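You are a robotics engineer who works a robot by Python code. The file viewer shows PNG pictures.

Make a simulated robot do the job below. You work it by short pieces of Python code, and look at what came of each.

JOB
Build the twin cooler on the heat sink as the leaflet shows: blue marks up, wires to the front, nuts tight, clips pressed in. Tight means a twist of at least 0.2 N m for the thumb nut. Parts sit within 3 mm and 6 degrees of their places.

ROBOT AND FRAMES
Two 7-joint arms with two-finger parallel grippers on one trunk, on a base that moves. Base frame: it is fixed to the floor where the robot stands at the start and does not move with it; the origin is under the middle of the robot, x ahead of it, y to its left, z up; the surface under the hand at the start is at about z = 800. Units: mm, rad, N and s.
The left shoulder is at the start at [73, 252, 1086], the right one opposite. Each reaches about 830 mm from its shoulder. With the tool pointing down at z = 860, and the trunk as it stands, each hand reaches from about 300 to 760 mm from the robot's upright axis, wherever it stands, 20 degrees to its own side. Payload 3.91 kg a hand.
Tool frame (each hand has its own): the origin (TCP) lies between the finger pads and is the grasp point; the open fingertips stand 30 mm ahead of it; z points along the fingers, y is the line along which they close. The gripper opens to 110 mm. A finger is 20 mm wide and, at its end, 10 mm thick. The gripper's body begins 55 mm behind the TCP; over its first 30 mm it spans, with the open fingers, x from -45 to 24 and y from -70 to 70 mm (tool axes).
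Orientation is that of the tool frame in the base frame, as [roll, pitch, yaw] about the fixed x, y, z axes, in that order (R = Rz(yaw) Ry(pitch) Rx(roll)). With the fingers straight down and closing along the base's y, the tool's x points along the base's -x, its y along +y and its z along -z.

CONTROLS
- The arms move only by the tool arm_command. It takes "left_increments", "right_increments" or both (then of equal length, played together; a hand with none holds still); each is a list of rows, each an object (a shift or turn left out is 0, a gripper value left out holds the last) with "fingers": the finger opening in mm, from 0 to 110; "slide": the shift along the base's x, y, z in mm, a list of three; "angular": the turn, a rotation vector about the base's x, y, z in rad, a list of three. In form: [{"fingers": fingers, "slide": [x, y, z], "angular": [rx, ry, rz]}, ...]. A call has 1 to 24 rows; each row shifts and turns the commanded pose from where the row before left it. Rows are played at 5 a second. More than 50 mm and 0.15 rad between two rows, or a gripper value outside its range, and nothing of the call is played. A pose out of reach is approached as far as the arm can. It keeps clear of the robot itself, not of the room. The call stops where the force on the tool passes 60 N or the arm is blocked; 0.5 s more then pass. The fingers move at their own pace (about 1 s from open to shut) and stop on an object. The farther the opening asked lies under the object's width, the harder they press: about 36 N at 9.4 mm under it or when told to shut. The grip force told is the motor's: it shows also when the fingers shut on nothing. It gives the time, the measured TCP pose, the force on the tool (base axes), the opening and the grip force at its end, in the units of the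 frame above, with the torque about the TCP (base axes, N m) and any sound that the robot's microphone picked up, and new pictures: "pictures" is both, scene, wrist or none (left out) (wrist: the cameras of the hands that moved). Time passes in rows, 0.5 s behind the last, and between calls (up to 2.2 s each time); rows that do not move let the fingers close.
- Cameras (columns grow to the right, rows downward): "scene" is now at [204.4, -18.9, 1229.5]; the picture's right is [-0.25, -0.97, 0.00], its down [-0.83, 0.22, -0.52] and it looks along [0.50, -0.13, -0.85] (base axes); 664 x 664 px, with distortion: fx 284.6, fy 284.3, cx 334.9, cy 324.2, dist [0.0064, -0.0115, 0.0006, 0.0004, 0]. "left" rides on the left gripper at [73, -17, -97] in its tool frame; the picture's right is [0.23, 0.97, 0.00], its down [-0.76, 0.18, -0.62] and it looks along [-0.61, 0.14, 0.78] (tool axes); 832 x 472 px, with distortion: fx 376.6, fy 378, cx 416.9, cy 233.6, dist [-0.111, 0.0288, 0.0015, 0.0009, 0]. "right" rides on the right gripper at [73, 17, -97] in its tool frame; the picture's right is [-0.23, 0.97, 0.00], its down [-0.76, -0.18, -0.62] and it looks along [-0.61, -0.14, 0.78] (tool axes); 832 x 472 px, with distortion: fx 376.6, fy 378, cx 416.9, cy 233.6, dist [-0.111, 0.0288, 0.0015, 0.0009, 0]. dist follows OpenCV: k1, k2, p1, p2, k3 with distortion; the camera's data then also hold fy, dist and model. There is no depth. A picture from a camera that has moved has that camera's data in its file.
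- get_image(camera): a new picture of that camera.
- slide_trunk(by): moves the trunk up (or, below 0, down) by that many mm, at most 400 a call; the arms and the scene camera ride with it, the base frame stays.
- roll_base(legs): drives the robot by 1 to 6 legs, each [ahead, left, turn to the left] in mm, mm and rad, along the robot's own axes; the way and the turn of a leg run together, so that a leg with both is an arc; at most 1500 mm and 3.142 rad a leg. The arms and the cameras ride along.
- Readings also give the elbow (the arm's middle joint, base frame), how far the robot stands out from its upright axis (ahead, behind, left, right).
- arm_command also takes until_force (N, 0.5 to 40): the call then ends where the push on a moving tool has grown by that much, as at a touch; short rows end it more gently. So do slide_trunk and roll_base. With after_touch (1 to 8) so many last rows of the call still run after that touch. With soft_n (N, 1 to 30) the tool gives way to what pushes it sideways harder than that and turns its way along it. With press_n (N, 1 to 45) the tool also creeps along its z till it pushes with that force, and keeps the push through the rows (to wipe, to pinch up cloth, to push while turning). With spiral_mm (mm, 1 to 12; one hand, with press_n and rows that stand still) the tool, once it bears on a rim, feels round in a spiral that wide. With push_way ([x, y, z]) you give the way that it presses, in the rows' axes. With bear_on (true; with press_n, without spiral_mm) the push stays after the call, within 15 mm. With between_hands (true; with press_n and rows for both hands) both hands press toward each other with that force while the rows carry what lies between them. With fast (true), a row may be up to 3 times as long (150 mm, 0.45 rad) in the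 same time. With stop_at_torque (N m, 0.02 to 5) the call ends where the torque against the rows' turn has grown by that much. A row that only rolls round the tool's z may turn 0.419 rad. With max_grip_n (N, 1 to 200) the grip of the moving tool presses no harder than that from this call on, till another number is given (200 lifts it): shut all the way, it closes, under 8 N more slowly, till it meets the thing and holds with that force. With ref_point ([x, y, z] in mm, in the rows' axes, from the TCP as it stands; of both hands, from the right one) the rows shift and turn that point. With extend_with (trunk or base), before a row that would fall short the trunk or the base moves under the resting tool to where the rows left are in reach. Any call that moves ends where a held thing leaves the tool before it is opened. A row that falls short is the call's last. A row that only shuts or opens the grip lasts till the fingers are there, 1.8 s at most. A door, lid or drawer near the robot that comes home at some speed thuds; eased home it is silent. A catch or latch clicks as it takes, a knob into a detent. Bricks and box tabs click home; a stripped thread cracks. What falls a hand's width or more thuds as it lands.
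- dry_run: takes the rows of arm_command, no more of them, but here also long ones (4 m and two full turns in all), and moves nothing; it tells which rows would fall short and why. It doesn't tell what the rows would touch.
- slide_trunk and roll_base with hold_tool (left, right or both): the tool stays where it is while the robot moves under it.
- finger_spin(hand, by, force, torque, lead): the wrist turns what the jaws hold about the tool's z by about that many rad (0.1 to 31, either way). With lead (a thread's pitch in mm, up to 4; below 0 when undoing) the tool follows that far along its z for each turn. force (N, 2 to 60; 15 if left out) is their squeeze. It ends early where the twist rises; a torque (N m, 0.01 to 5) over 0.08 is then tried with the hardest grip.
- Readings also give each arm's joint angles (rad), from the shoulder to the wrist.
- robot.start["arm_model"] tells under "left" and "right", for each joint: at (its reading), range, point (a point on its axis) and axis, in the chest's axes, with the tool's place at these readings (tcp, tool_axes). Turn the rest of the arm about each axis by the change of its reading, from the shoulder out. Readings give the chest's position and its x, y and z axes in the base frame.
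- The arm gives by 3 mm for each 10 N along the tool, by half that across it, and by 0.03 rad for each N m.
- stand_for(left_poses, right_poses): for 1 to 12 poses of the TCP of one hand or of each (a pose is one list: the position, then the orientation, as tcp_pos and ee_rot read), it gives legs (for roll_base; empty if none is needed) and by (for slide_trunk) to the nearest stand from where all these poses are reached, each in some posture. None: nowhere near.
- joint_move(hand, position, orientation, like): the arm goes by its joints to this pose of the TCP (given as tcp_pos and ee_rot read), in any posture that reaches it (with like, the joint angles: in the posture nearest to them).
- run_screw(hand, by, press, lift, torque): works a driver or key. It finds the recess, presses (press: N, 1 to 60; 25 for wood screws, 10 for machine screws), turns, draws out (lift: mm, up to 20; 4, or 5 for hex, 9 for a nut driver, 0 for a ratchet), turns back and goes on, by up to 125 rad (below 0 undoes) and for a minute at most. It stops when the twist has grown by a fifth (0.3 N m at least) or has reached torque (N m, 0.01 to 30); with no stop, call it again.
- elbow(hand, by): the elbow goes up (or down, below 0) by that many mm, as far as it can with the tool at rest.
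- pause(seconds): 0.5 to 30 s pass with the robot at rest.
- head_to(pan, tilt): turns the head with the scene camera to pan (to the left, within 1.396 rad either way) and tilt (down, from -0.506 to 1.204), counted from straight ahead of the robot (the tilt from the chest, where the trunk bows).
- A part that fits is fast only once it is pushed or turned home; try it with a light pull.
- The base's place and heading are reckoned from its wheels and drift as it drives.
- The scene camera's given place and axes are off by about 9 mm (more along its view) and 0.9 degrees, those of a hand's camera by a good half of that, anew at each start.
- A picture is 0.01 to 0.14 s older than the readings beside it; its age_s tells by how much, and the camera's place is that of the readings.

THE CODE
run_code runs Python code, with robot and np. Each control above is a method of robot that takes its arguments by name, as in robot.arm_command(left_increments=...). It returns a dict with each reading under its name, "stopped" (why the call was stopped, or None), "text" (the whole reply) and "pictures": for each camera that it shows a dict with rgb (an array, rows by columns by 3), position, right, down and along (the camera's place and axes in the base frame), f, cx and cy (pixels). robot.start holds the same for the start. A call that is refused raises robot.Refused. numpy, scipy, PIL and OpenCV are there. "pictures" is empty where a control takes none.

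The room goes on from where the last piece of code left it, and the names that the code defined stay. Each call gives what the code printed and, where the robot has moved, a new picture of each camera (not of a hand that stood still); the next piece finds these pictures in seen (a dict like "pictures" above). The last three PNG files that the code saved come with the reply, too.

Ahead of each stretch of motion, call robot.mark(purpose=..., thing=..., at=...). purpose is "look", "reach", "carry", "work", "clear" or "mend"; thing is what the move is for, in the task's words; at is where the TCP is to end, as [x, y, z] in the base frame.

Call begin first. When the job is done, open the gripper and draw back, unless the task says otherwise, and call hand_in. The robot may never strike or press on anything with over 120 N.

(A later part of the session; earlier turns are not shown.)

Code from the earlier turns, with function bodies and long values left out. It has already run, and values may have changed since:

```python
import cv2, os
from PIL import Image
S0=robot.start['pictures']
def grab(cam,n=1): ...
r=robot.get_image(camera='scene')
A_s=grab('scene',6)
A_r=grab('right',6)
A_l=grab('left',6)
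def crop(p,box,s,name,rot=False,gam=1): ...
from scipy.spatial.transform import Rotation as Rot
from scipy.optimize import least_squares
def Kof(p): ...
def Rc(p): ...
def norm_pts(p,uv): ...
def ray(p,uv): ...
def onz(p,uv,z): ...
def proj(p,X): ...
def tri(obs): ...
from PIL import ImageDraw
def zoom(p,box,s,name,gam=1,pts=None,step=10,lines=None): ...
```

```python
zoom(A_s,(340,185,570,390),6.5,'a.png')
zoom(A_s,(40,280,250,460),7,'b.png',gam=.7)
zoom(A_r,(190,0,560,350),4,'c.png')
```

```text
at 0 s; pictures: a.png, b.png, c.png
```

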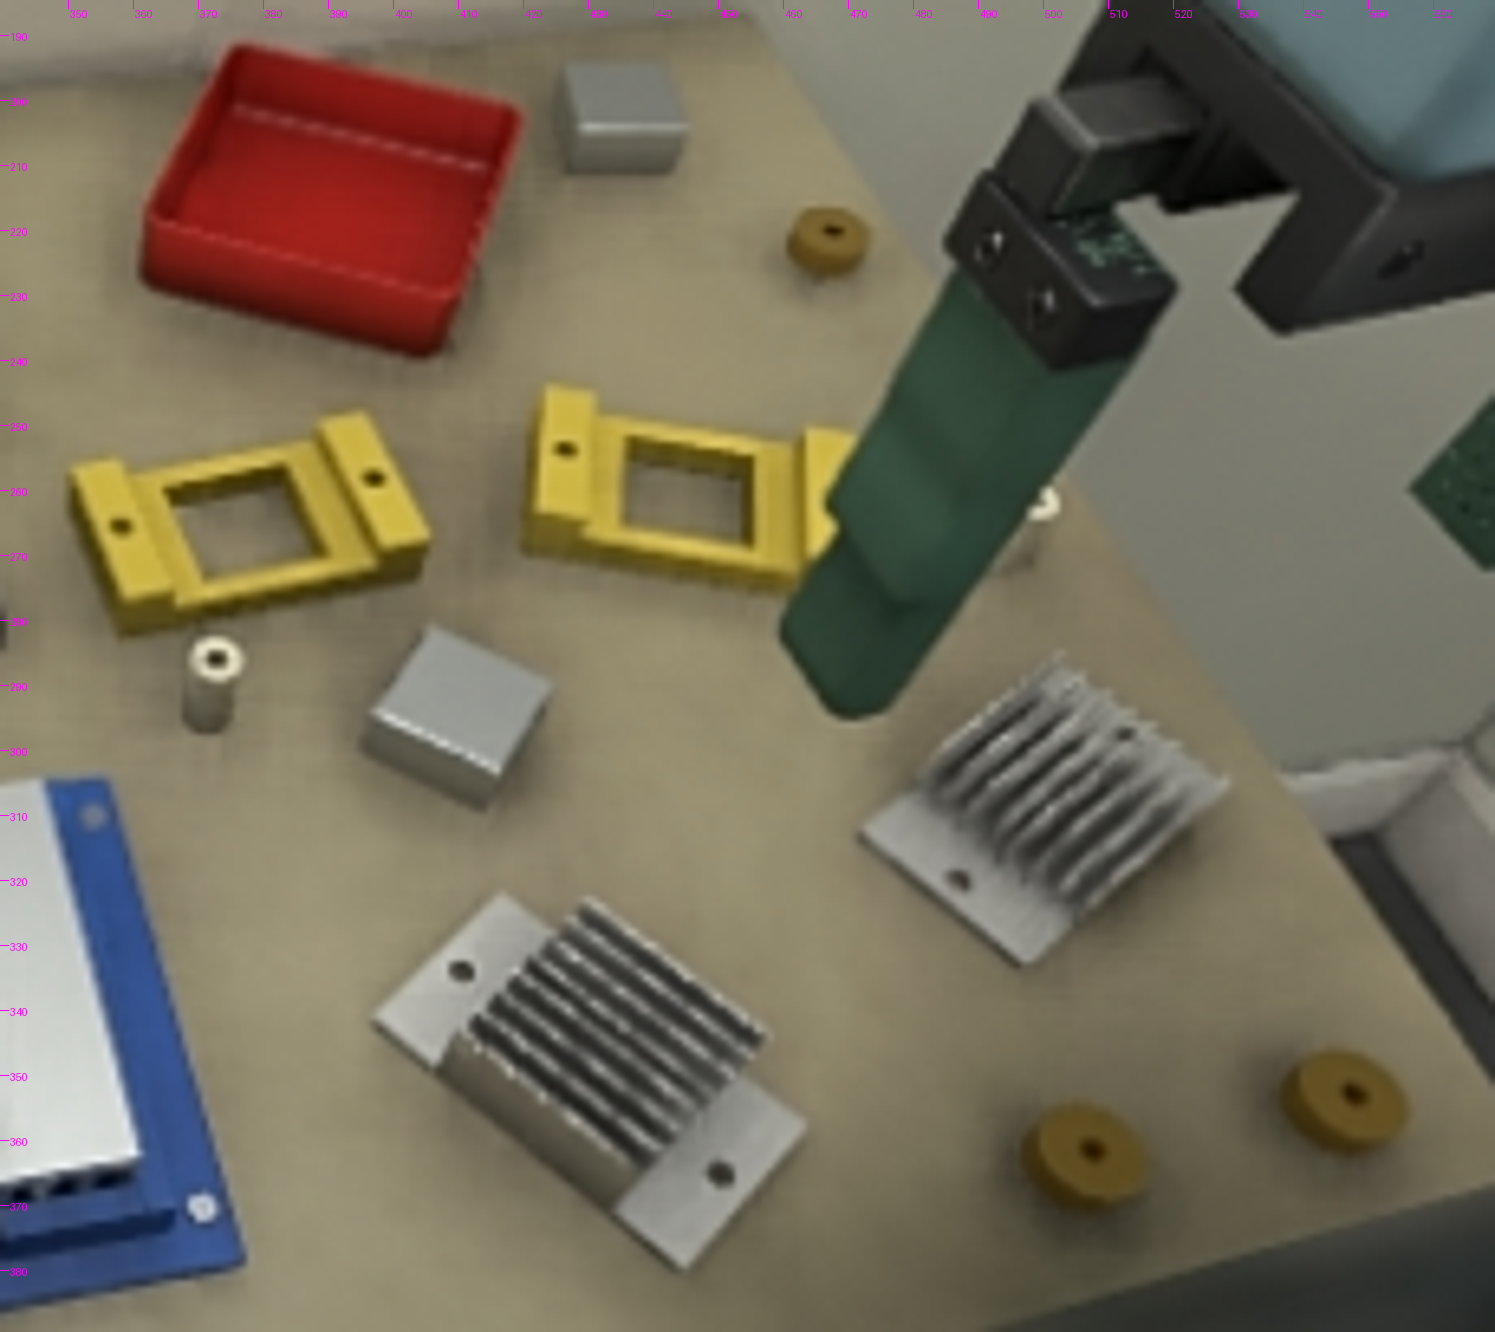

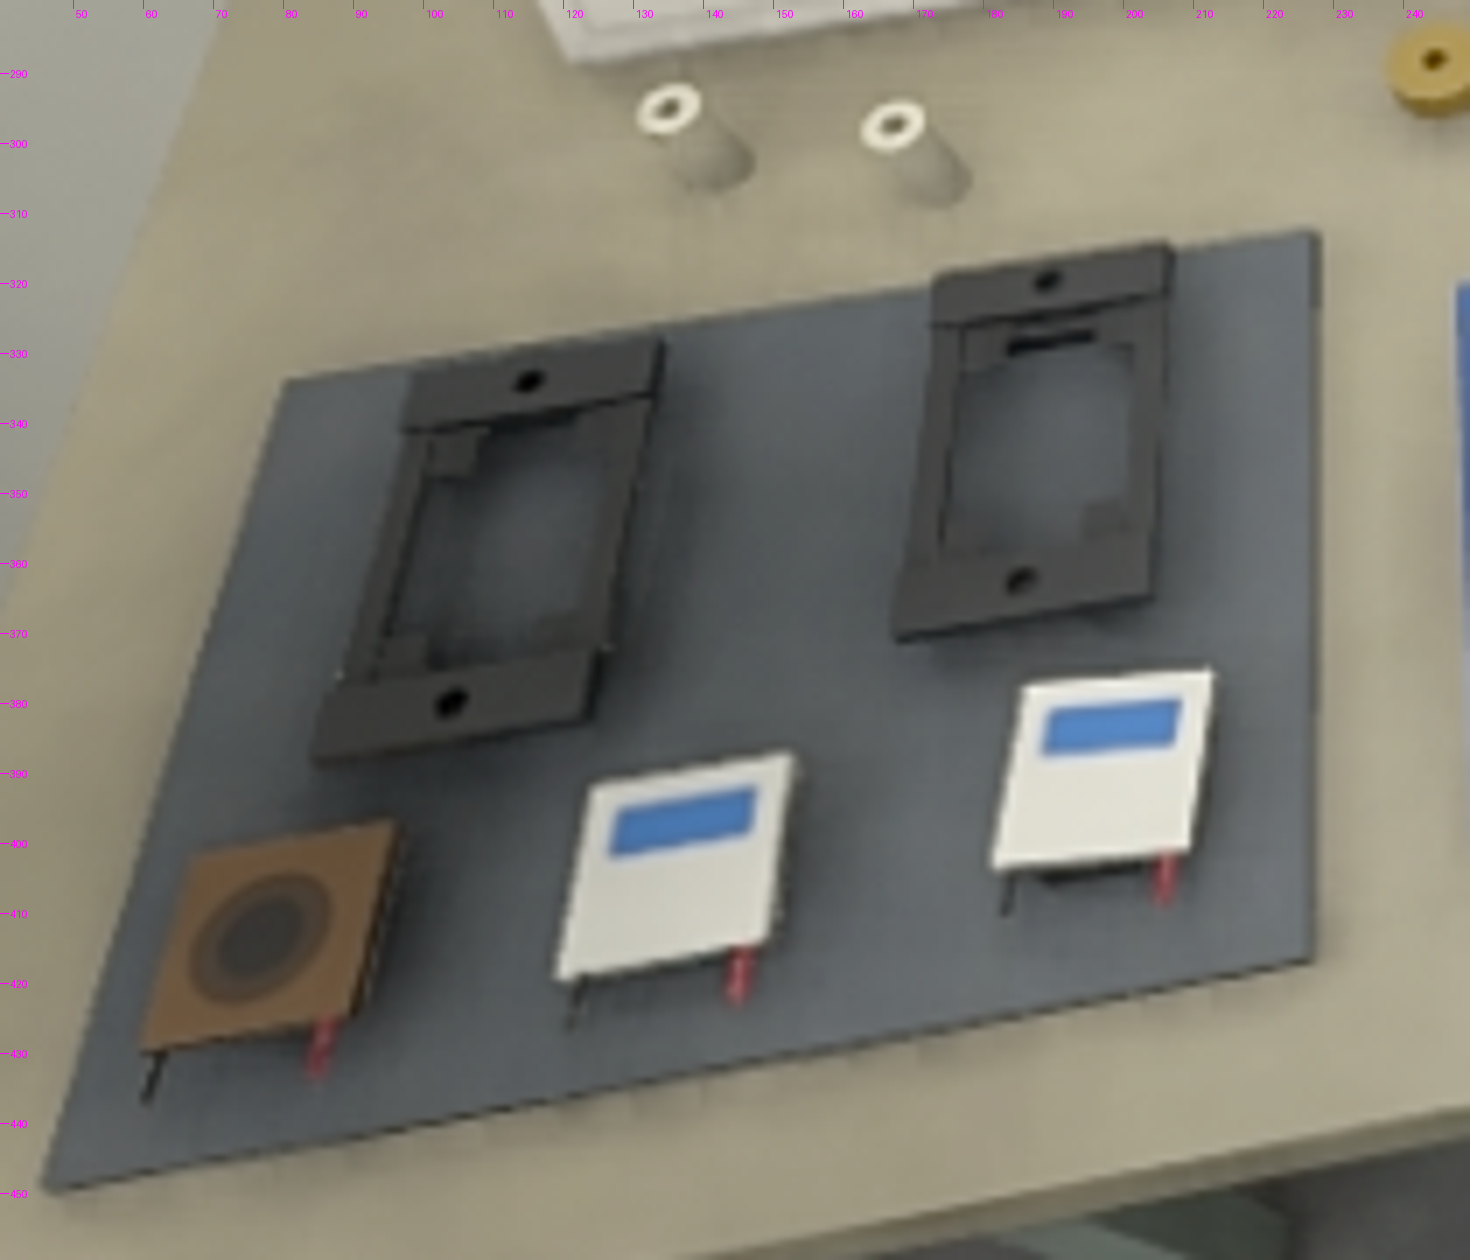

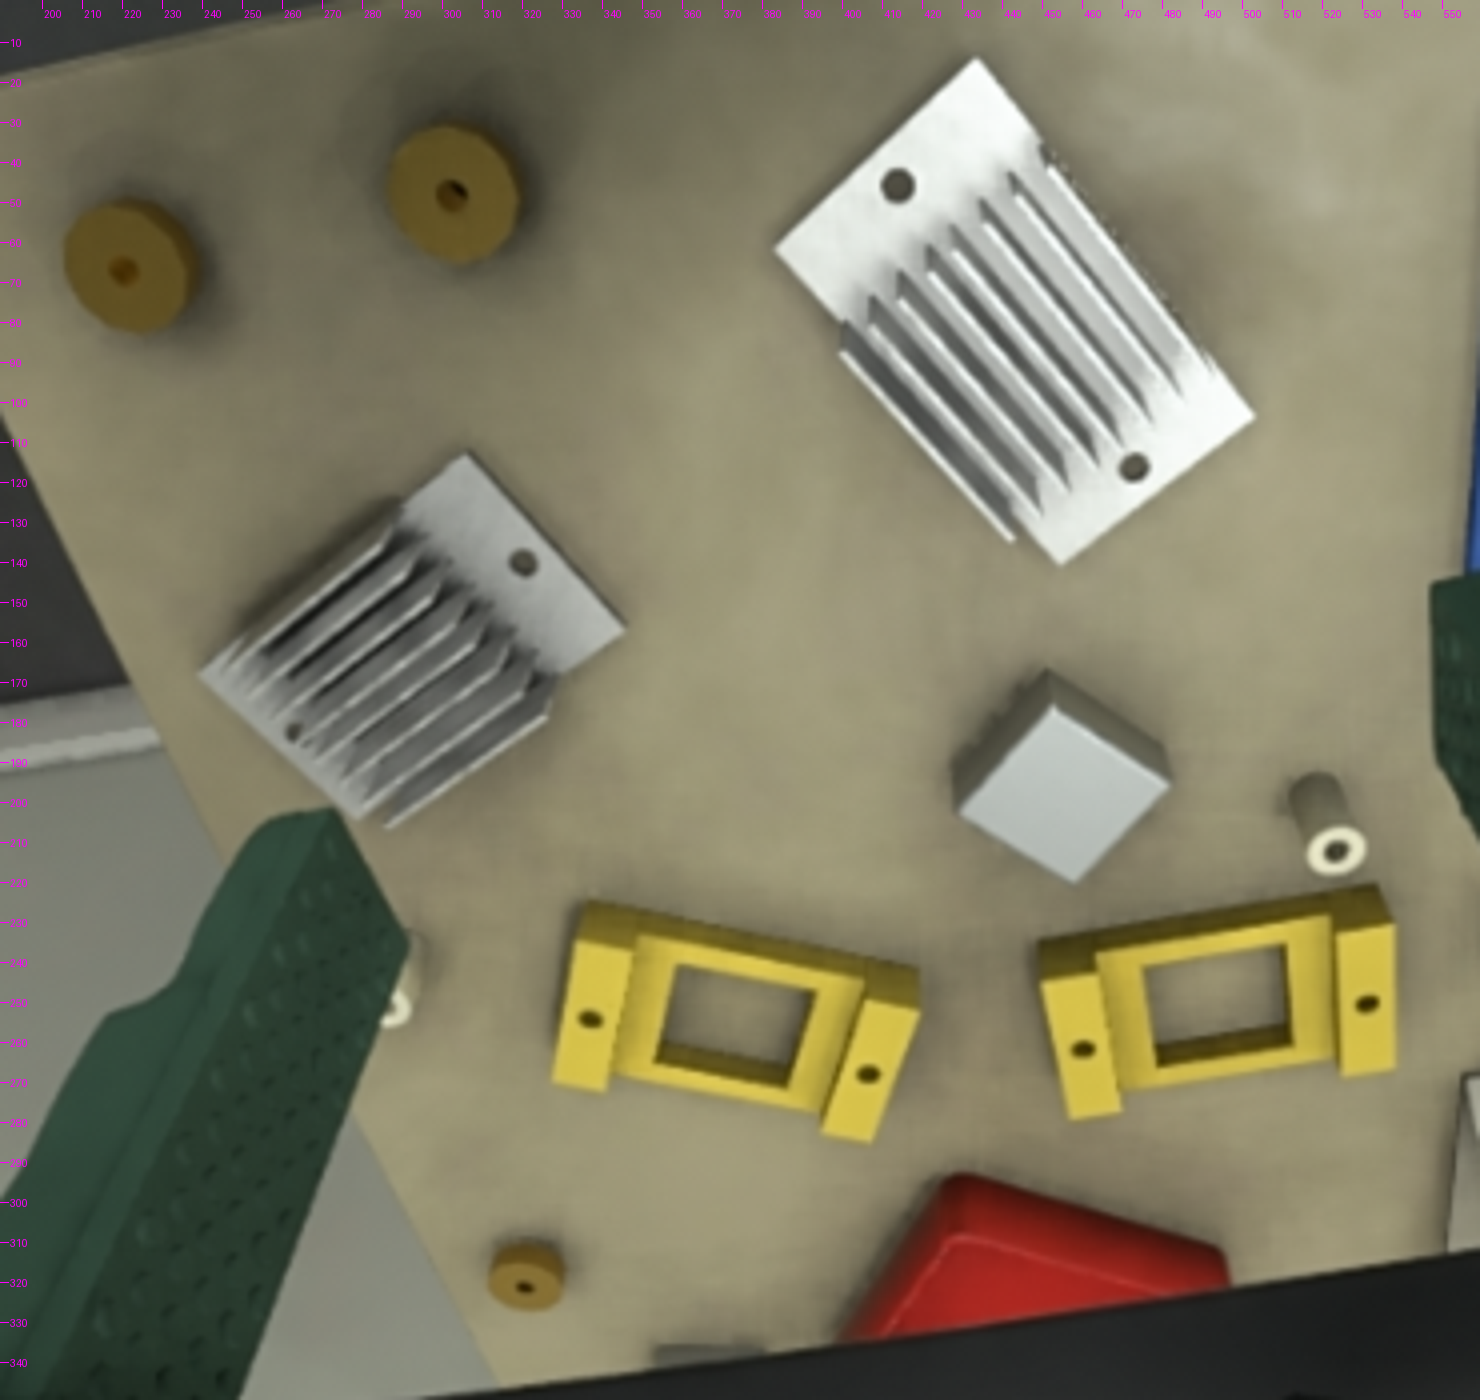

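```python
zoom(A_l,(330,0,630,190),5,'a.png',gam=.6)
zoom(A_s,(120,85,330,175),8,'b.png')
zoom(A_r,(680,230,832,472),5,'c.png')
```

```text
at 0 s; pictures: a.png, b.png, c.png
```

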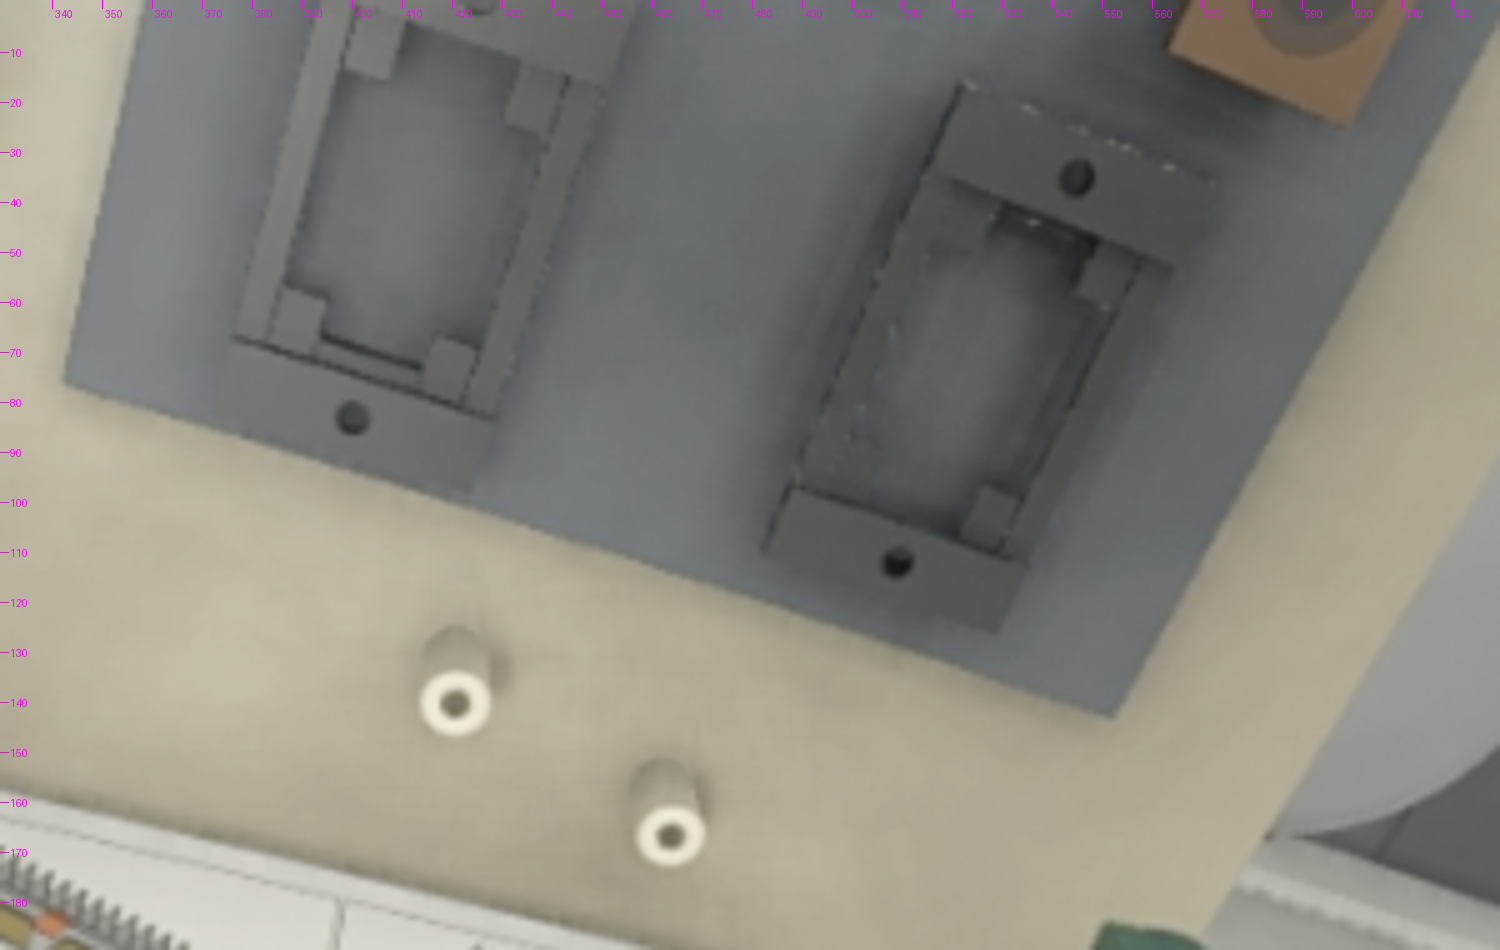

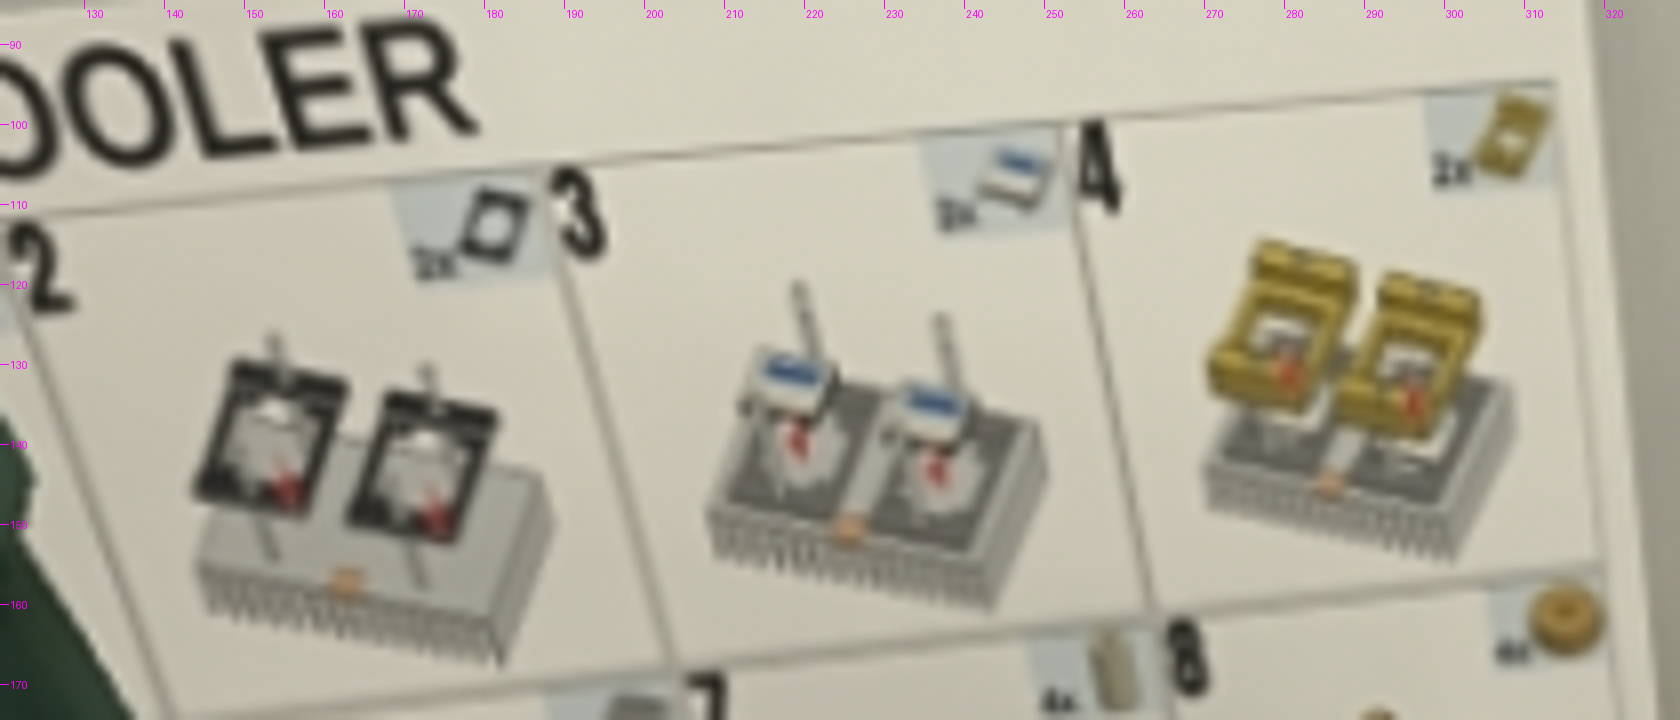

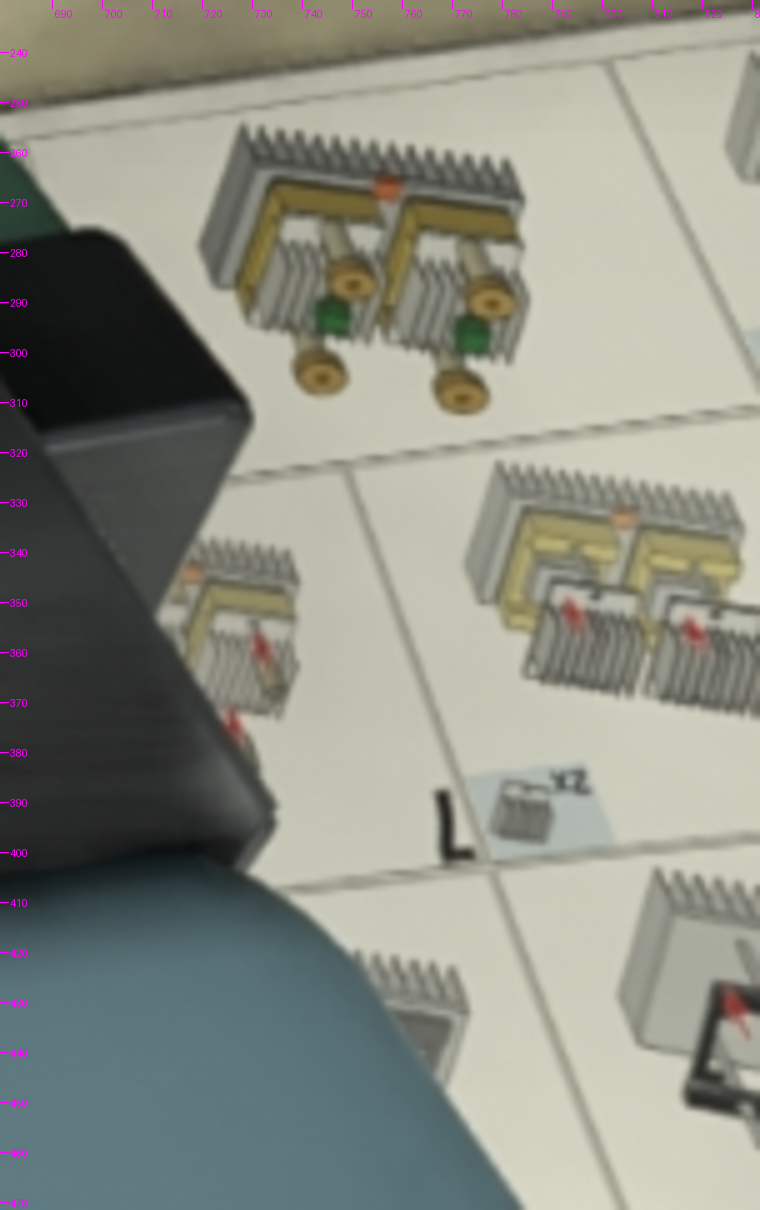

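```python
VIEWS={}; OBS=[]
def addview(name,cam,p): VIEWS[name]=(cam,p)
def addobs(view,x0,y0,s,d,sig=0.4):
    for k,(X,Y) in d.items():
        OBS[:]=[o for o in OBS if not(o[0]==view and o[1]==k)]
        OBS.append((view,k,np.array([x0+X/s-.5,y0+Y/s-.5]),sig))
addview('s0','scene',A_s);addview('r0','right',A_r);addview('l0','left',A_l)
addobs('s0',235,255,8,dict(tBL=(324,352),bBL=(373,533),tBR=(731,290),bBR=(734,480),tFL=(363,741),bFL=(414,896),tFR=(816,664),bFR=(810,829),
 pBL=(190,503),pBR=(893,400),pFL=(226,1002),pFR=(1015,860),scBL=(137,573),scBR=(954,444),scFL=(162,1094),scFR=(1089,927),nA=(80,267),cL=(545,158),cR=(750,128),oL=(579,861),oR=(650,849)))
addobs('r0',540,0,5,dict(tFR=(790,493),bFR=(555,354),tFL=(1342,437),bFL=(1012,312),tBR=(638,1001),bBR=(459,807),tBL=(1090,949),bBL=(853,766),pFR=(340,281),pFL=(1277,187),pBL=(1012,812),scFR=(174,224),scFL=(1264,94),nA=(911,1090),oR=(742,344),oL=(825,335)))
addobs('l0',0,0,5,dict(Y1r=(64,251),Y1l=(469,334),cR=(735,371),cL=(972,436),nA=(1514,544),scBL=(1536,131),pBL=(1412,105),sC=(320,10)))
addobs('s0',340,185,6.5,dict(Y1l=(121,526),Y1r=(374,478),Y2l=(566,449),nB=(834,231),sC=(216,659),nC=(1092,1150),nD=(1354,1093),F1b=(461,971),F1f=(720,1174),F1c1=(503,891),F1c2=(372,1019),F1c3=(684,1271),F1c4=(807,1126),F2f=(958,880),F2b=(1126,734),F2c1=(857,832),F2c2=(1027,967),F2c3=(1231,781),B1a=(431,626),B1b=(553,684),B1c=(500,768),B1d=(372,709)))
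addobs('r0',190,0,4,dict(nD=(124,270),nC=(452,195),F1f=(898,186),F1b=(1134,467),F1c3=(976,57),F1c4=(774,249),F1c2=(1256,415),F1c1=(1060,566),F2f=(524,563),F2b=(294,733),F2c2=(467,452),F2c1=(628,630),F2c3=(197,675),B1c=(1054,705),B1d=(1170,786),B1a=(1075,883),B1b=(959,811),sC=(1336,851),Y1l=(1367,1003),Y1r=(1083,1049),Y2l=(868,1074),Y2r=(590,1019),nB=(525,1287)))
addobs('s0',40,280,7,dict(sA=(668,108),sB=(893,125),K1b=(1047,281),K1f=(1021,580),K2b=(529,381),K2f=(452,702),mBL=(285,381),mBR=(1314,231),brL=(191,856),brR=(396,819)))
addobs('l0',330,0,5,dict(sB=(455,703),sA=(670,836),K1b=(353,418),K2b=(897,563),K2f=(1077,178),mBR=(63,382),mBL=(1114,717),brR=(1170,49),brL=(1347,127)))
CAL={c:np.zeros(6) for c in('scene','left','right')}
def corr(p,cam,c=None,e=None):
    c=CAL[cam] if c is None else c
    R=Rc(p); q=dict(p); q['position']=np.array(p['position'])+R@c[:3]
    R2=R@Rot.from_rotvec(c[3:]).as_matrix()
    if e is not None:
        q['position']=q['position']+e[:3]; R2=Rot.from_rotvec(e[3:]).as_matrix()@R2
    q['right'],q['down'],q['along']=R2.T
    return q
SAMEZ=[['tBL','tBR','tFL','tFR'],['bBL','bBR','bFL','bFR','pBL','pBR','pFL','pFR','oL','oR'],['scBL','scBR','scFL','scFR'],['nA','nB','nC','nD'],['sA','sB','sC'],['Y1l','Y1r','Y2l','Y2r'],['F1b','F1f','F1c1','F1c2','F1c3','F1c4','F2f','F2b','F2c1','F2c2','F2c3'],['B1a','B1b','B1c','B1d'],['cL','cR'],['K1b','K1f'],['K2b','K2f'],['mBL','mBR'],['brL','brR']]
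SAMEXY=[('tBL','bBL'),('tBR','bBR'),('tFL','bFL'),('tFR','bFR')]
PRI=[]  # (point, axis, value, sigma)
P={}; VE={}
from scipy.sparse import lil_matrix
def BA(verbose=True,vs=(0.3,0.0007)):
    names=sorted({o[1] for o in OBS}); ix={n:i for i,n in enumerate(names)}
    vn=list(VIEWS); vi={v:i for i,v in enumerate(vn)}
    cams=['scene','left','right']
    X0=[]
    for n in names:
        if n in P: X0.append(P[n]);continue
        ob=[(corr(VIEWS[o[0]][1],VIEWS[o[0]][0]),o[2]) for o in OBS if o[1]==n]
        X0.append(tri(ob)[0] if len(ob)>1 else onz(ob[0][0],ob[0][1],815))
    x0=np.r_[np.concatenate([CAL[c] for c in cams]),np.zeros(6*len(vn)),np.ravel(X0)]
    o0=18+6*len(vn)
    byv={v:[o for o in OBS if o[0]==v] for v in vn}
    def f(x,det=False):
        X=x[o0:].reshape(-1,3); r=[];D=[]
        for v in vn:
            e=x[18+6*vi[v]:24+6*vi[v]]
            r.append(e[:3]/vs[0]);r.append(e[3:]/vs[1])
            if not byv[v]: continue
            cam,p=VIEWS[v]; k=cams.index(cam)
            q=corr(p,cam,x[6*k:6*k+6],e)
            d=proj(q,X[[ix[o[1]] for o in byv[v]]])-np.array([o[2] for o in byv[v]])
            r.append((d/np.array([o[3] for o in byv[v]])[:,None]).ravel())
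            if det: D+=[(v,o[1],dd) for o,dd in zip(byv[v],d)]
        for k,c in enumerate(cams):
            s=(5,.009) if c=='scene' else (3,.0055)
            r.append(x[6*k:6*k+3]/s[0]);r.append(x[6*k+3:6*k+6]/s[1])
        for g in SAMEZ:
            g=[n for n in g if n in ix]
            if len(g)>1:
                z=X[[ix[n] for n in g],2]; r.append((z-z.mean())/.1)
        for a,b in SAMEXY: r.append((X[ix[a],:2]-X[ix[b],:2])/.1)
        for n,ax,val,s in PRI:
            if n in ix: r.append([(X[ix[n],ax]-val)/s])
        for fn in EXTRA: r.append(fn(x[:18].reshape(3,6),{n:X[i] for n,i in ix.items()}))
        r.append((X[:,2]-820)/200)
        return D if det else np.concatenate(r)
    sc=np.r_[np.tile([1,1,1,.003,.003,.003],3+len(vn)),np.ones(3*len(names))]
    res=least_squares(f,x0,x_scale=sc,loss='soft_l1',f_scale=2.0,max_nfev=40)
    x=res.x
    cov=np.linalg.pinv(res.jac.T@res.jac); sd=np.sqrt(np.diag(cov))
    for k,c in enumerate(cams): CAL[c]=x[6*k:6*k+6].copy()
    for v in vn: VE[v]=x[18+6*vi[v]:24+6*vi[v]].copy()
    for n in names: P[n]=x[o0+3*ix[n]:o0+3*ix[n]+3].copy(); PSD[n]=sd[o0+3*ix[n]:o0+3*ix[n]+3]
    D=f(x,True)
    print('rms',np.sqrt(np.mean([d[2]**2 for d in D])),'big:',[(d[0],d[1],np.round(d[2],1)) for d in D if np.abs(d[2]).max()>1.1])
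    for k,c in enumerate(cams): print(c,CAL[c][:3],np.degrees(CAL[c][3:]),'sd',sd[6*k:6*k+3],np.degrees(sd[6*k+3:6*k+6]))
    if verbose:
        for n in (names if verbose is True else verbose): print(n,P[n],PSD[n])
EXTRA=[];PSD={}
BA()
def V(v): return corr(VIEWS[v][1],VIEWS[v][0],None,VE.get(v))
```

```text
rms 4.084151622024662 big: [('s0', 'tBR', array([-0.1, -1.4])), ('s0', 'pBL', array([10.5,  5.7])), ('s0', 'scBL', array([7.5, 2.9])), ('s0', 'scBR', array([-0.2,  2.8])), ('s0', 'scFL', array([ 4.2, -0.5])), ('s0', 'scFR', array([ 6.2, -2.7])), ('s0', 'nA', array([9.9, 9.7])), ('s0', 'cL', array([-3.2, -2.6])), ('s0', 'cR', array([-3.4, -2.4])), ('s0', 'Y1l', array([6.8, 1.3])), ('s0', 'Y1r', array([6.2, 0.8])), ('s0', 'Y2l', array([  1.4, -14.9])), ('s0', 'nB', array([  0.3, -15.4])), ('s0', 'sC', array([ 0.7, -3.5])), ('s0', 'nC', array([1.3, 1. ])), ('s0', 'nD', array([3.6, 0.3])), ('s0', 'F1b', array([-4.8,  1.5])), ('s0', 'F1f', array([-3.3,  2.7])), ('s0', 'F1c1', array([-5. ,  0.8])), ('s0', 'F1c2', array([-5.7,  1.6])), ('s0', 'F1c3', array([-3.6,  3.5])), ('s0', 'F1c4', array([-2.4,  1.8])), ('s0', 'F2b', array([ 1., -4.])), ('s0', 'F2c1', array([-1.9, -0.7])), ('s0', 'B1a', array([-3.5, -1.1])), ('s0', 'B1b', array([-2.9, -1.3])), ('s0', 'B1c', array([-3.8,  0.4])), ('s0', 'B1d', array([-3.7, -0.3])), ('s0', 'K1b', array([1.1, 0.3])), ('s0', 'mBL', array([-1.1,  0.1])), ('s0', 'mBR', array([-0.9, -1.9])), ('r0', 'bBR', array([ 1.1, -0.3])), ('r0', 'pBL', array([ -9.4, -10.9])), ('r0', 'scFR', array([ 2.9, -0.2])), ('r0', 'scFL', array([11.8,  0.3])), ('r0', 'nA', array([-15.1, -14.8])), ('r0', 'F2b', array([0.2, 5.1])), ('r0', 'sC', array([24.7, -0.2])), ('r0', 'Y1l', array([ 0. , -6.2])), ('r0', 'Y1r', array([ 0.1, -6.8])), ('r0', 'Y2l', array([ 0.4, 19.5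])), ('r0', 'Y2r', array([ 0.1, -6.3])), ('r0', 'nB', array([-4.9, 15.8])), ('l0', 'cR', array([-0.1, -1.3])), ('l0', 'cL', array([-0.1, -1.2])), ('l0', 'nA', array([6.8, 0.3])), ('l0', 'pBL', array([3.2, 4.1])), ('l0', 'sC', array([-3.7,  0. ]))]
scene [-5.74  3.09 -3.44] [0.28 1.11 0.43] sd [4.02 3.24 2.88] [0.24 0.29 0.32]
left [ 6.56 -2.78  1.9 ] [-0.01  0.84 -0.64] sd [4.16 2.96 2.64] [0.29 0.34 0.31]
right [ 7.15  4.42 -0.29] [-0.04 -0.62 -1.31] sd [4.99 2.96 2.51] [0.17 0.29 0.33]
B1a [ 549.53 -265.63  762.42] [ 7.88  5.83 11.16]
B1b [ 516.31 -295.63  762.73] [ 7.07  6.3  11.16]
B1c [ 486.57 -262.05  762.11] [ 6.33  5.65 11.16]
B1d [ 520.15 -232.73  762.42] [ 7.13  5.28 11.16]
F1b [ 431.7  -229.36  737.1 ] [ 4.6   5.12 10.74]
F1c1 [ 456.77 -254.07  737.1 ] [ 5.11  5.51 10.74]
F1c2 [ 423.53 -195.02  737.1 ] [ 4.42  4.71 10.74]
F1c3 [ 321.68 -252.06  737.1 ] [ 3.12  5.34 10.74]
F1c4 [ 354.8  -311.08  737.1 ] [ 3.52  6.39 10.74]
F1f [ 346.68 -276.78  737.1 ] [ 3.37  5.76 10.74]
F2b [ 468.04 -502.29  737.05] [ 8.54 11.21 10.74]
F2c1 [ 449.54 -382.28  737.09] [ 5.18  7.93 10.74]
F2c2 [ 387.73 -408.94  737.1 ] [ 4.18  8.48 10.74]
F2c3 [ 434.86 -519.92  737.07] [ 5.28 11.14 10.74]
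F2f [ 422.71 -405.21  737.09] [ 4.73  8.42 10.74]
K1b [510.   146.14 829.34] [4.55 4.77 7.59]
K1f [433.49 154.54 829.32] [3.8  4.88 7.59]
K2b [507.83 257.77 838.1 ] [4.76 6.26 7.44]
K2f [430.72 262.86 838.1 ] [3.78 6.2  7.44]
Y1l [ 572.   -184.3   801.61] [5.12 4.85 7.19]
Y1r [ 572.37 -268.37  801.61] [5.31 5.78 7.2 ]
Y2l [ 614.87 -344.45  801.52] [15.61  7.99  7.2 ]
Y2r [ 532.68 -410.75  801.61] [14.44  9.31  7.2 ]
bBL [484.82   1.06 803.42] [4.83 4.04 7.87]
bBR [479.92 -79.41 803.4 ] [4.68 3.84 7.87]
bFL [397.07   8.73 803.4 ] [3.63 4.01 7.87]
bFR [391.26 -72.09 803.39] [3.45 3.72 7.87]
brL [408.55 306.42 840.08] [3.73 6.87 7.44]
brR [406.21 269.08 840.07] [3.58 6.25 7.44]
cL [549.75 -48.72 849.25] [5.73 5.33 9.53]
cR [546.2  -94.51 849.25] [5.69 6.11 9.53]
mBL [532.   321.72 825.53] [5.38 7.51 7.92]
mBR [516.98  88.28 824.89] [4.69 4.28 7.92]
nA [586.66  46.63 758.57] [ 6.24 11.73 10.2 ]
nB [ 749.64 -538.77  758.44] [55.8  32.81 10.2 ]
nC [ 320.4  -379.17  758.49] [ 3.43  7.73 10.2 ]
nD [ 316.03 -467.29  758.5 ] [ 3.71  9.79 10.2 ]
oL [395.78 -24.69 803.42] [3.58 3.84 7.87]
oR [394.89 -39.41 803.42] [3.55 3.79 7.87]
pBL [487.1   23.66 803.51] [5.62 5.13 7.87]
pBR [ 489.46 -119.18  803.43] [4.9  4.14 7.87]
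pFL [383.92  47.97 803.41] [3.59 4.38 7.87]
pFR [ 372.43 -111.44  803.41] [3.25 3.84 7.87]
sA [579.73 233.6  836.6 ] [5.83 6.08 7.36]
sB [560.77 179.84 836.6 ] [5.41 5.28 7.36]
sC [ 502.11 -172.92  836.51] [4.39 5.3  7.36]
scBL [485.84  43.   793.39] [3.87 4.2  8.92]
scBR [ 475.37 -130.07  793.38] [7.93 4.76 8.92]
scFL [373.06  58.34 793.31] [3.76 7.82 8.92]
scFR [ 360.9  -134.37  793.34] [3.34 4.85 8.92]
tBL [484.78   1.08 873.43] [4.83 4.04 6.52]
tBR [479.92 -79.37 873.47] [4.68 3.84 6.52]
tFL [397.04   8.76 873.47] [3.63 4.   6.52]
tFR [391.27 -72.05 873.49] [3.45 3.72 6.52]
at 0 s; pictures: none, as the robot has not moved
```

```python
for n in sorted({o[1] for o in OBS}):
    ob=[(VIEWS[o[0]][1],o[2]) for o in OBS if o[1]==n]
    if len(ob)>1:
        X,r=tri(ob);print(n,[o[0] for o in OBS if o[1]==n],X,r)
```

```text
B1a ['s0', 'r0'] [ 550.35 -266.29  756.84] [array([0. , 0.3]), array([0.1, 0.5])]
B1b ['s0', 'r0'] [ 518.38 -296.44  754.33] [array([0.1, 0.7]), array([0.2, 1.3])]
B1c ['s0', 'r0'] [ 484.59 -261.62  763.4 ] [array([0.4, 1.3]), array([0.5, 2.4])]
B1d ['s0', 'r0'] [ 519.05 -232.86  761.23] [array([0.1, 0.7]), array([0.2, 1.2])]
F1b ['s0', 'r0'] [ 426.2  -228.37  749.92] [array([0.6, 1.6]), array([0.9, 3.1])]
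F1c1 ['s0', 'r0'] [ 450.74 -252.61  747.53] [array([0.5, 1.4]), array([0.7, 2.6])]
F1c2 ['s0', 'r0'] [ 416.79 -195.68  753.57] [array([0.5, 1.3]), array([0.7, 2.6])]
F1c3 ['s0', 'r0'] [ 320.51 -248.39  756.94] [array([1.8, 2.7]), array([2.5, 5.7])]
F1c4 ['s0', 'r0'] [ 353.24 -305.66  747.83] [array([1.8, 2.6]), array([2.6, 5.3])]
F1f ['s0', 'r0'] [ 344.66 -272.28  753.03] [array([1.7, 2.6]), array([2.4, 5.4])]
F2b ['s0', 'r0'] [ 478.16 -518.38  696.76] [array([1.5, 2.7]), array([2.3, 4.7])]
F2c1 ['s0', 'r0'] [ 452.14 -382.75  727.3 ] [array([0.8, 1.8]), array([1.2, 3.2])]
F2c2 ['s0', 'r0'] [ 388.78 -405.59  732.96] [array([1.9, 2.7]), array([2.9, 5.2])]
F2c3 ['s0', 'r0'] [ 445.39 -533.2   707.08] [array([2. , 2.9]), array([3.1, 5.1])]
F2f ['s0', 'r0'] [ 425.48 -404.88  727.73] [array([1.4, 2.4]), array([2.1, 4.5])]
K1b ['s0', 'l0'] [504.66 140.74 844.5 ] [array([ 3. , -3.3]), array([ 6.4, -3.7])]
K2b ['s0', 'l0'] [508.96 254.33 840.  ] [array([ 4.3, -3. ]), array([ 6.8, -2.8])]
K2f ['s0', 'l0'] [432.47 260.9  837.72] [array([ 4.7, -3. ]), array([ 7.1, -2.7])]
Y1l ['l0', 's0', 'r0'] [ 567.8  -179.06  813.91] [array([10.1,  4.5]), array([ 9. , -1.2]), array([ 9. , -1.2])]
Y1r ['l0', 's0', 'r0'] [ 566.91 -260.99  814.15] [array([12.3,  5.1]), array([ 9.3, -1.2]), array([ 9.1, -0.9])]
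Y2l ['s0', 'r0'] [ 627.45 -353.01  742.63] [array([-0. , -0.1]), array([-0. , -0.2])]
bBL ['s0', 'r0'] [490.35   6.01 797.91] [array([-0. , -0.1]), array([-0. , -0.2])]
bBR ['s0', 'r0'] [485.86 -75.96 794.14] [array([0., 0.]), array([0. , 0.1])]
bFL ['s0', 'r0'] [398.64  11.22 802.8 ] [array([0.1, 0.3]), array([0.1, 0.5])]
bFR ['s0', 'r0'] [393.03 -69.99 799.98] [array([0.3, 0.8]), array([0.3, 1.6])]
brL ['s0', 'l0'] [410.93 306.47 837.41] [array([ 5.6, -3.1]), array([ 7.8, -2.4])]
brR ['s0', 'l0'] [408.16 267.83 838.43] [array([ 4.7, -2.9]), array([ 6.9, -2.5])]
cL ['s0', 'l0'] [544.32 -52.4  855.49] [array([ 1.6, -3.4]), array([ 5.5, -4.2])]
cR ['s0', 'l0'] [539.82 -96.99 857.06] [array([ 1.5, -3.2]), array([ 5.3, -4. ])]
mBL ['s0', 'l0'] [534.7  320.16 825.07] [array([ 4.8, -2.8]), array([ 6.7, -2.2])]
mBR ['s0', 'l0'] [513.41  84.28 832.12] [array([ 2.5, -3.5]), array([ 6.2, -4.1])]
nA ['s0', 'r0', 'l0'] [573.99  44.72 806.72] [array([ 8.6, -1.1]), array([ 8.8, -2.6]), array([7.1, 4.3])]
nB ['s0', 'r0'] [ 755.79 -547.41  703.33] [array([ 0.2, -1. ]), array([ 0.2, -1.5])]
nC ['s0', 'r0'] [ 322.01 -374.03  757.58] [array([3.3, 3.4]), array([5. , 7.1])]
nD ['s0', 'r0'] [ 318.51 -461.05  753.6 ] [array([4.9, 3.7]), array([7.5, 7.6])]
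oL ['s0', 'r0'] [397.08 -22.48 802.91] [array([0.2, 0.6]), array([0.2, 1.2])]
oR ['s0', 'r0'] [396.33 -37.03 802.09] [array([0.2, 0.6]), array([0.2, 1.2])]
pBL ['s0', 'r0', 'l0'] [483.36  25.26 831.52] [array([ 8.8, -1.1]), array([10.7, -3.2]), array([7.9, 5.8])]
pFL ['s0', 'r0'] [384.97  50.25 804.8 ] [array([0.1, 0.3]), array([0. , 0.6])]
pFR ['s0', 'r0'] [ 374.64 -108.97  799.34] [array([0.6, 1.6]), array([0.7, 3.1])]
sA ['s0', 'l0'] [572.86 224.88 851.62] [array([ 3.6, -3.3]), array([ 6.4, -3.3])]
sB ['s0', 'l0'] [553.38 172.69 852.57] [array([ 3.1, -3.4]), array([ 6.3, -3.7])]
sC ['l0', 's0', 'r0'] [ 507.33 -186.9   819.97] [array([11.9,  6. ]), array([ 8.9, -1.1]), array([ 9.1, -1.2])]
scBL ['s0', 'l0'] [474.28  46.95 834.49] [array([ 2.5, -3.6]), array([ 6.4, -4.3])]
scFL ['s0', 'r0'] [380.16  70.1  774.34] [array([0.3, 1.1]), array([0.1, 2.1])]
scFR ['s0', 'r0'] [ 368.78 -126.69  766.55] [array([0.6, 1.5]), array([0.7, 3. ])]
tBL ['s0', 'r0'] [488.09   4.57 869.65] [array([-0.1, -0.7]), array([-0.2, -1.3])]
tBR ['s0', 'r0'] [484.04 -76.72 867.39] [array([-0.1, -0.4]), array([-0.1, -0.8])]
tFL ['s0', 'r0'] [397.7   10.03 873.87] [array([0., 0.]), array([0., 0.])]
tFR ['s0', 'r0'] [392.61 -70.64 871.66] [array([0.2, 0.7]), array([0.2, 1.4])]
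at 0 s; pictures: none, as the robot has not moved
```

```python
import inspect
def BA(verbose=True,vs=(0.3,0.0007),loss='linear',loose=1,nfev=60):
    names=sorted({o[1] for o in OBS}); ix={n:i for i,n in enumerate(names)}
    vn=list(VIEWS); vi={v:i for i,v in enumerate(vn)}
    cams=['scene','left','right']
    X0=[]
    for n in names:
        if n in P: X0.append(P[n]);continue
        ob=[(corr(VIEWS[o[0]][1],VIEWS[o[0]][0]),o[2]) for o in OBS if o[1]==n]
        X0.append(tri(ob)[0] if len(ob)>1 else onz(ob[0][0],ob[0][1],815))
    x0=np.r_[np.concatenate([CAL[c] for c in cams]),np.zeros(6*len(vn)),np.ravel(X0)]
    o0=18+6*len(vn)
    byv={v:[o for o in OBS if o[0]==v] for v in vn}
    pre={v:([ix[o[1]] for o in byv[v]],np.array([o[2] for o in byv[v]]),np.array([o[3] for o in byv[v]])[:,None]) for v in vn if byv[v]}
    G=[[ix[n] for n in g if n in ix] for g in SAMEZ]; G=[g for g in G if len(g)>1]
    def f(x,det=False):
        X=x[o0:].reshape(-1,3); r=[];D=[]
        for v in vn:
            e=x[18+6*vi[v]:24+6*vi[v]]
            r.append(e[:3]/vs[0]);r.append(e[3:]/vs[1])
            if not byv[v]: continue
            cam,p=VIEWS[v]; k=cams.index(cam)
            q=corr(p,cam,x[6*k:6*k+6],e)
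            d=proj(q,X[pre[v][0]])-pre[v][1]
            r.append((d/pre[v][2]).ravel())
            if det: D+=[(v,o[1],dd) for o,dd in zip(byv[v],d)]
        for k,c in enumerate(cams):
            s=(5,.009) if c=='scene' else (3,.0055)
            r.append(x[6*k:6*k+3]/s[0]/loose);r.append(x[6*k+3:6*k+6]/s[1]/loose)
        for g in G:
            z=X[g,2]; r.append((z-z.mean())/.1)
        for a,b in SAMEXY: r.append((X[ix[a],:2]-X[ix[b],:2])/.1)
        for n,ax,val,s in PRI:
            if n in ix: r.append([(X[ix[n],ax]-val)/s])
        for fn in EXTRA: r.append(fn(x[:18].reshape(3,6),{n:X[i] for n,i in ix.items()}))
        r.append((X[:,2]-820)/200)
        return D if det else np.concatenate(r)
    sc=np.r_[np.tile([1,1,1,.003,.003,.003],3+len(vn)),np.ones(3*len(names))]
    res=least_squares(f,x0,x_scale=sc,loss=loss,f_scale=2.0,max_nfev=nfev,ftol=1e-5)
    x=res.x
    cov=np.linalg.pinv(res.jac.T@res.jac); sd=np.sqrt(np.diag(cov))
    for k,c in enumerate(cams): CAL[c]=x[6*k:6*k+6].copy()
    for v in vn: VE[v]=x[18+6*vi[v]:24+6*vi[v]].copy()
    for n in names: P[n]=x[o0+3*ix[n]:o0+3*ix[n]+3].copy(); PSD[n]=sd[o0+3*ix[n]:o0+3*ix[n]+3]
    D=f(x,True)
    print('nfev',res.nfev,'rms',np.sqrt(np.mean([d[2]**2 for d in D])),'big:',[(d[0],d[1],np.round(d[2],1)) for d in D if np.abs(d[2]).max()>1.1])
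    for k,c in enumerate(cams): print(c,CAL[c][:3],np.degrees(CAL[c][3:]),'sd',sd[6*k:6*k+3],np.degrees(sd[6*k+3:6*k+6]))
    if verbose:
        for n in (names if verbose is True else verbose): print(n,P[n],PSD[n])
P.clear()
for c in CAL: CAL[c][:]=0
BA(loose=20)
print({k:v for k,v in A_s.items() if k!='rgb'})
```

```text
nfev 5 rms 0.19073890346450156 big: [('s0', 'scFL', array([0.2, 1.1]))]
scene [10.12  0.11 -0.03] [0.29 1.15 0.39] sd [39.83 35.84 44.11] [0.18 2.03 3.29]
left [-0.31 -2.45  6.23] [-0.22 -0.2   0.05] sd [43.68 45.54 33.74] [0.57 2.41 3.02]
right [ 3.02 -3.07  1.21] [-0.35  0.54 -0.29] sd [44.89 37.49 35.58] [0.18 2.43 3.01]
B1a [ 503.84 -257.44  817.64] [46.49 46.78 26.02]
B1b [ 474.96 -282.61  817.64] [45.65 47.69 26.02]
B1c [ 450.19 -254.52  817.65] [44.03 45.76 26.02]
B1d [ 479.29 -229.52  817.63] [44.78 44.95 26.02]
F1b [ 401.59 -226.53  801.77] [41.92 43.79 26.96]
F1c1 [ 422.17 -247.2   801.78] [42.91 45.03 26.96]
F1c2 [ 394.91 -198.02  801.77] [41.27 42.47 26.96]
F1c3 [ 310.06 -245.31  801.77] [41.12 44.33 26.96]
F1c4 [ 337.11 -293.86  801.77] [42.33 47.14 26.96]
F1f [ 330.64 -265.74  801.77] [41.61 45.46 26.96]
F2b [ 423.6  -447.02  801.76] [48.71 58.8  26.96]
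F2c1 [ 415.29 -352.57  801.77] [45.35 51.5  26.96]
F2c2 [ 363.72 -374.05  801.77] [44.93 52.71 26.96]
F2c3 [ 401.58 -464.48  801.78] [48.8  60.08 26.96]
F2f [ 392.83 -371.13  801.77] [45.36 52.66 26.96]
K1b [519.42 135.4  817.16] [47.14 46.6  26.08]
K1f [439.06 141.75 817.16] [43.65 45.62 26.08]
K2b [522.67 253.69 816.43] [50.09 53.92 26.11]
K2f [441.78 260.08 816.43] [46.79 53.22 26.11]
Y1l [ 563.93 -182.9   817.49] [48.76 44.82 26.03]
Y1r [ 563.23 -264.04  817.49] [49.96 48.38 26.03]
Y2l [ 559.4  -326.51  817.49] [51.07 51.95 26.03]
Y2r [ 521.26 -398.29  817.49] [50.93 56.22 26.03]
bBL [464.36 -15.99 833.81] [42.65 40.62 25.14]
bBR [458.68 -90.84 833.79] [42.38 40.46 25.14]
bFL [383.58  -9.32 833.79] [40.01 39.7  25.14]
bFR [377.53 -84.41 833.79] [39.8  39.43 25.14]
brL [419.28 306.17 818.25] [47.6  56.5  26.01]
brR [416.21 267.02 818.25] [46.22 53.47 26.01]
cL [562.6  -71.78 825.69] [47.93 42.57 25.59]
cR [ 558.18 -120.63  825.7 ] [47.83 43.02 25.59]
mBL [549.36 321.26 802.03] [53.57 59.45 26.98]
mBR [529.52  75.18 802.03] [46.77 44.18 26.98]
nA [569.76  38.06 811.37] [48.81 43.99 26.38]
nB [ 637.89 -466.62  811.37] [59.94 63.84 26.38]
nC [ 309.29 -353.    811.37] [43.91 51.07 26.38]
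nD [ 305.35 -426.45  811.37] [46.38 56.66 26.38]
oL [382.1  -40.08 833.81] [39.87 39.38 25.14]
oR [381.17 -53.69 833.8 ] [39.83 39.34 25.14]
pBL [481.37  19.36 833.78] [43.64 41.54 25.14]
pBR [ 469.13 -128.52  833.8 ] [43.05 41.25 25.14]
pFL [371.73  27.4  833.8 ] [40.05 40.35 25.14]
pFR [ 360.13 -120.01  833.8 ] [39.68 39.83 25.14]
sA [593.49 224.58 822.9 ] [53.49 53.42 25.73]
sB [573.03 169.48 822.9 ] [50.95 49.6  25.73]
sC [ 504.51 -190.47  822.89] [45.42 43.75 25.73]
scBL [487.02  35.84 805.98] [44.06 42.05 26.7 ]
scBR [ 472.66 -145.34  805.98] [43.36 41.71 26.7 ]
scFL [366.7   45.37 805.98] [40.15 40.83 26.7 ]
scFR [ 354.62 -136.27  805.98] [39.74 40.16 26.7 ]
tBL [464.33 -15.98 896.78] [42.65 40.62 22.79]
tBR [458.68 -90.83 896.81] [42.38 40.46 22.79]
tFL [383.57  -9.31 896.8 ] [40.01 39.7  22.79]
tFR [377.54 -84.41 896.81] [39.8  39.43 22.79]
{'position': array([ 204.4,  -18.9, 1229.5]), 'right': array([-0.25, -0.97,  0.  ]), 'down': array([-0.83,  0.22, -0.52]), 'along': array([ 0.5 , -0.13, -0.85]), 'f': 284.6, 'cx': 334.9, 'cy': 324.2, 'fy': 284.3, 'dist': array([ 0.01, -0.01,  0.  ,  0.  ,  0.  ]), 'model': 'radial', 'age_s': 0.096}
at 0 s; pictures: none, as the robot has not moved
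```

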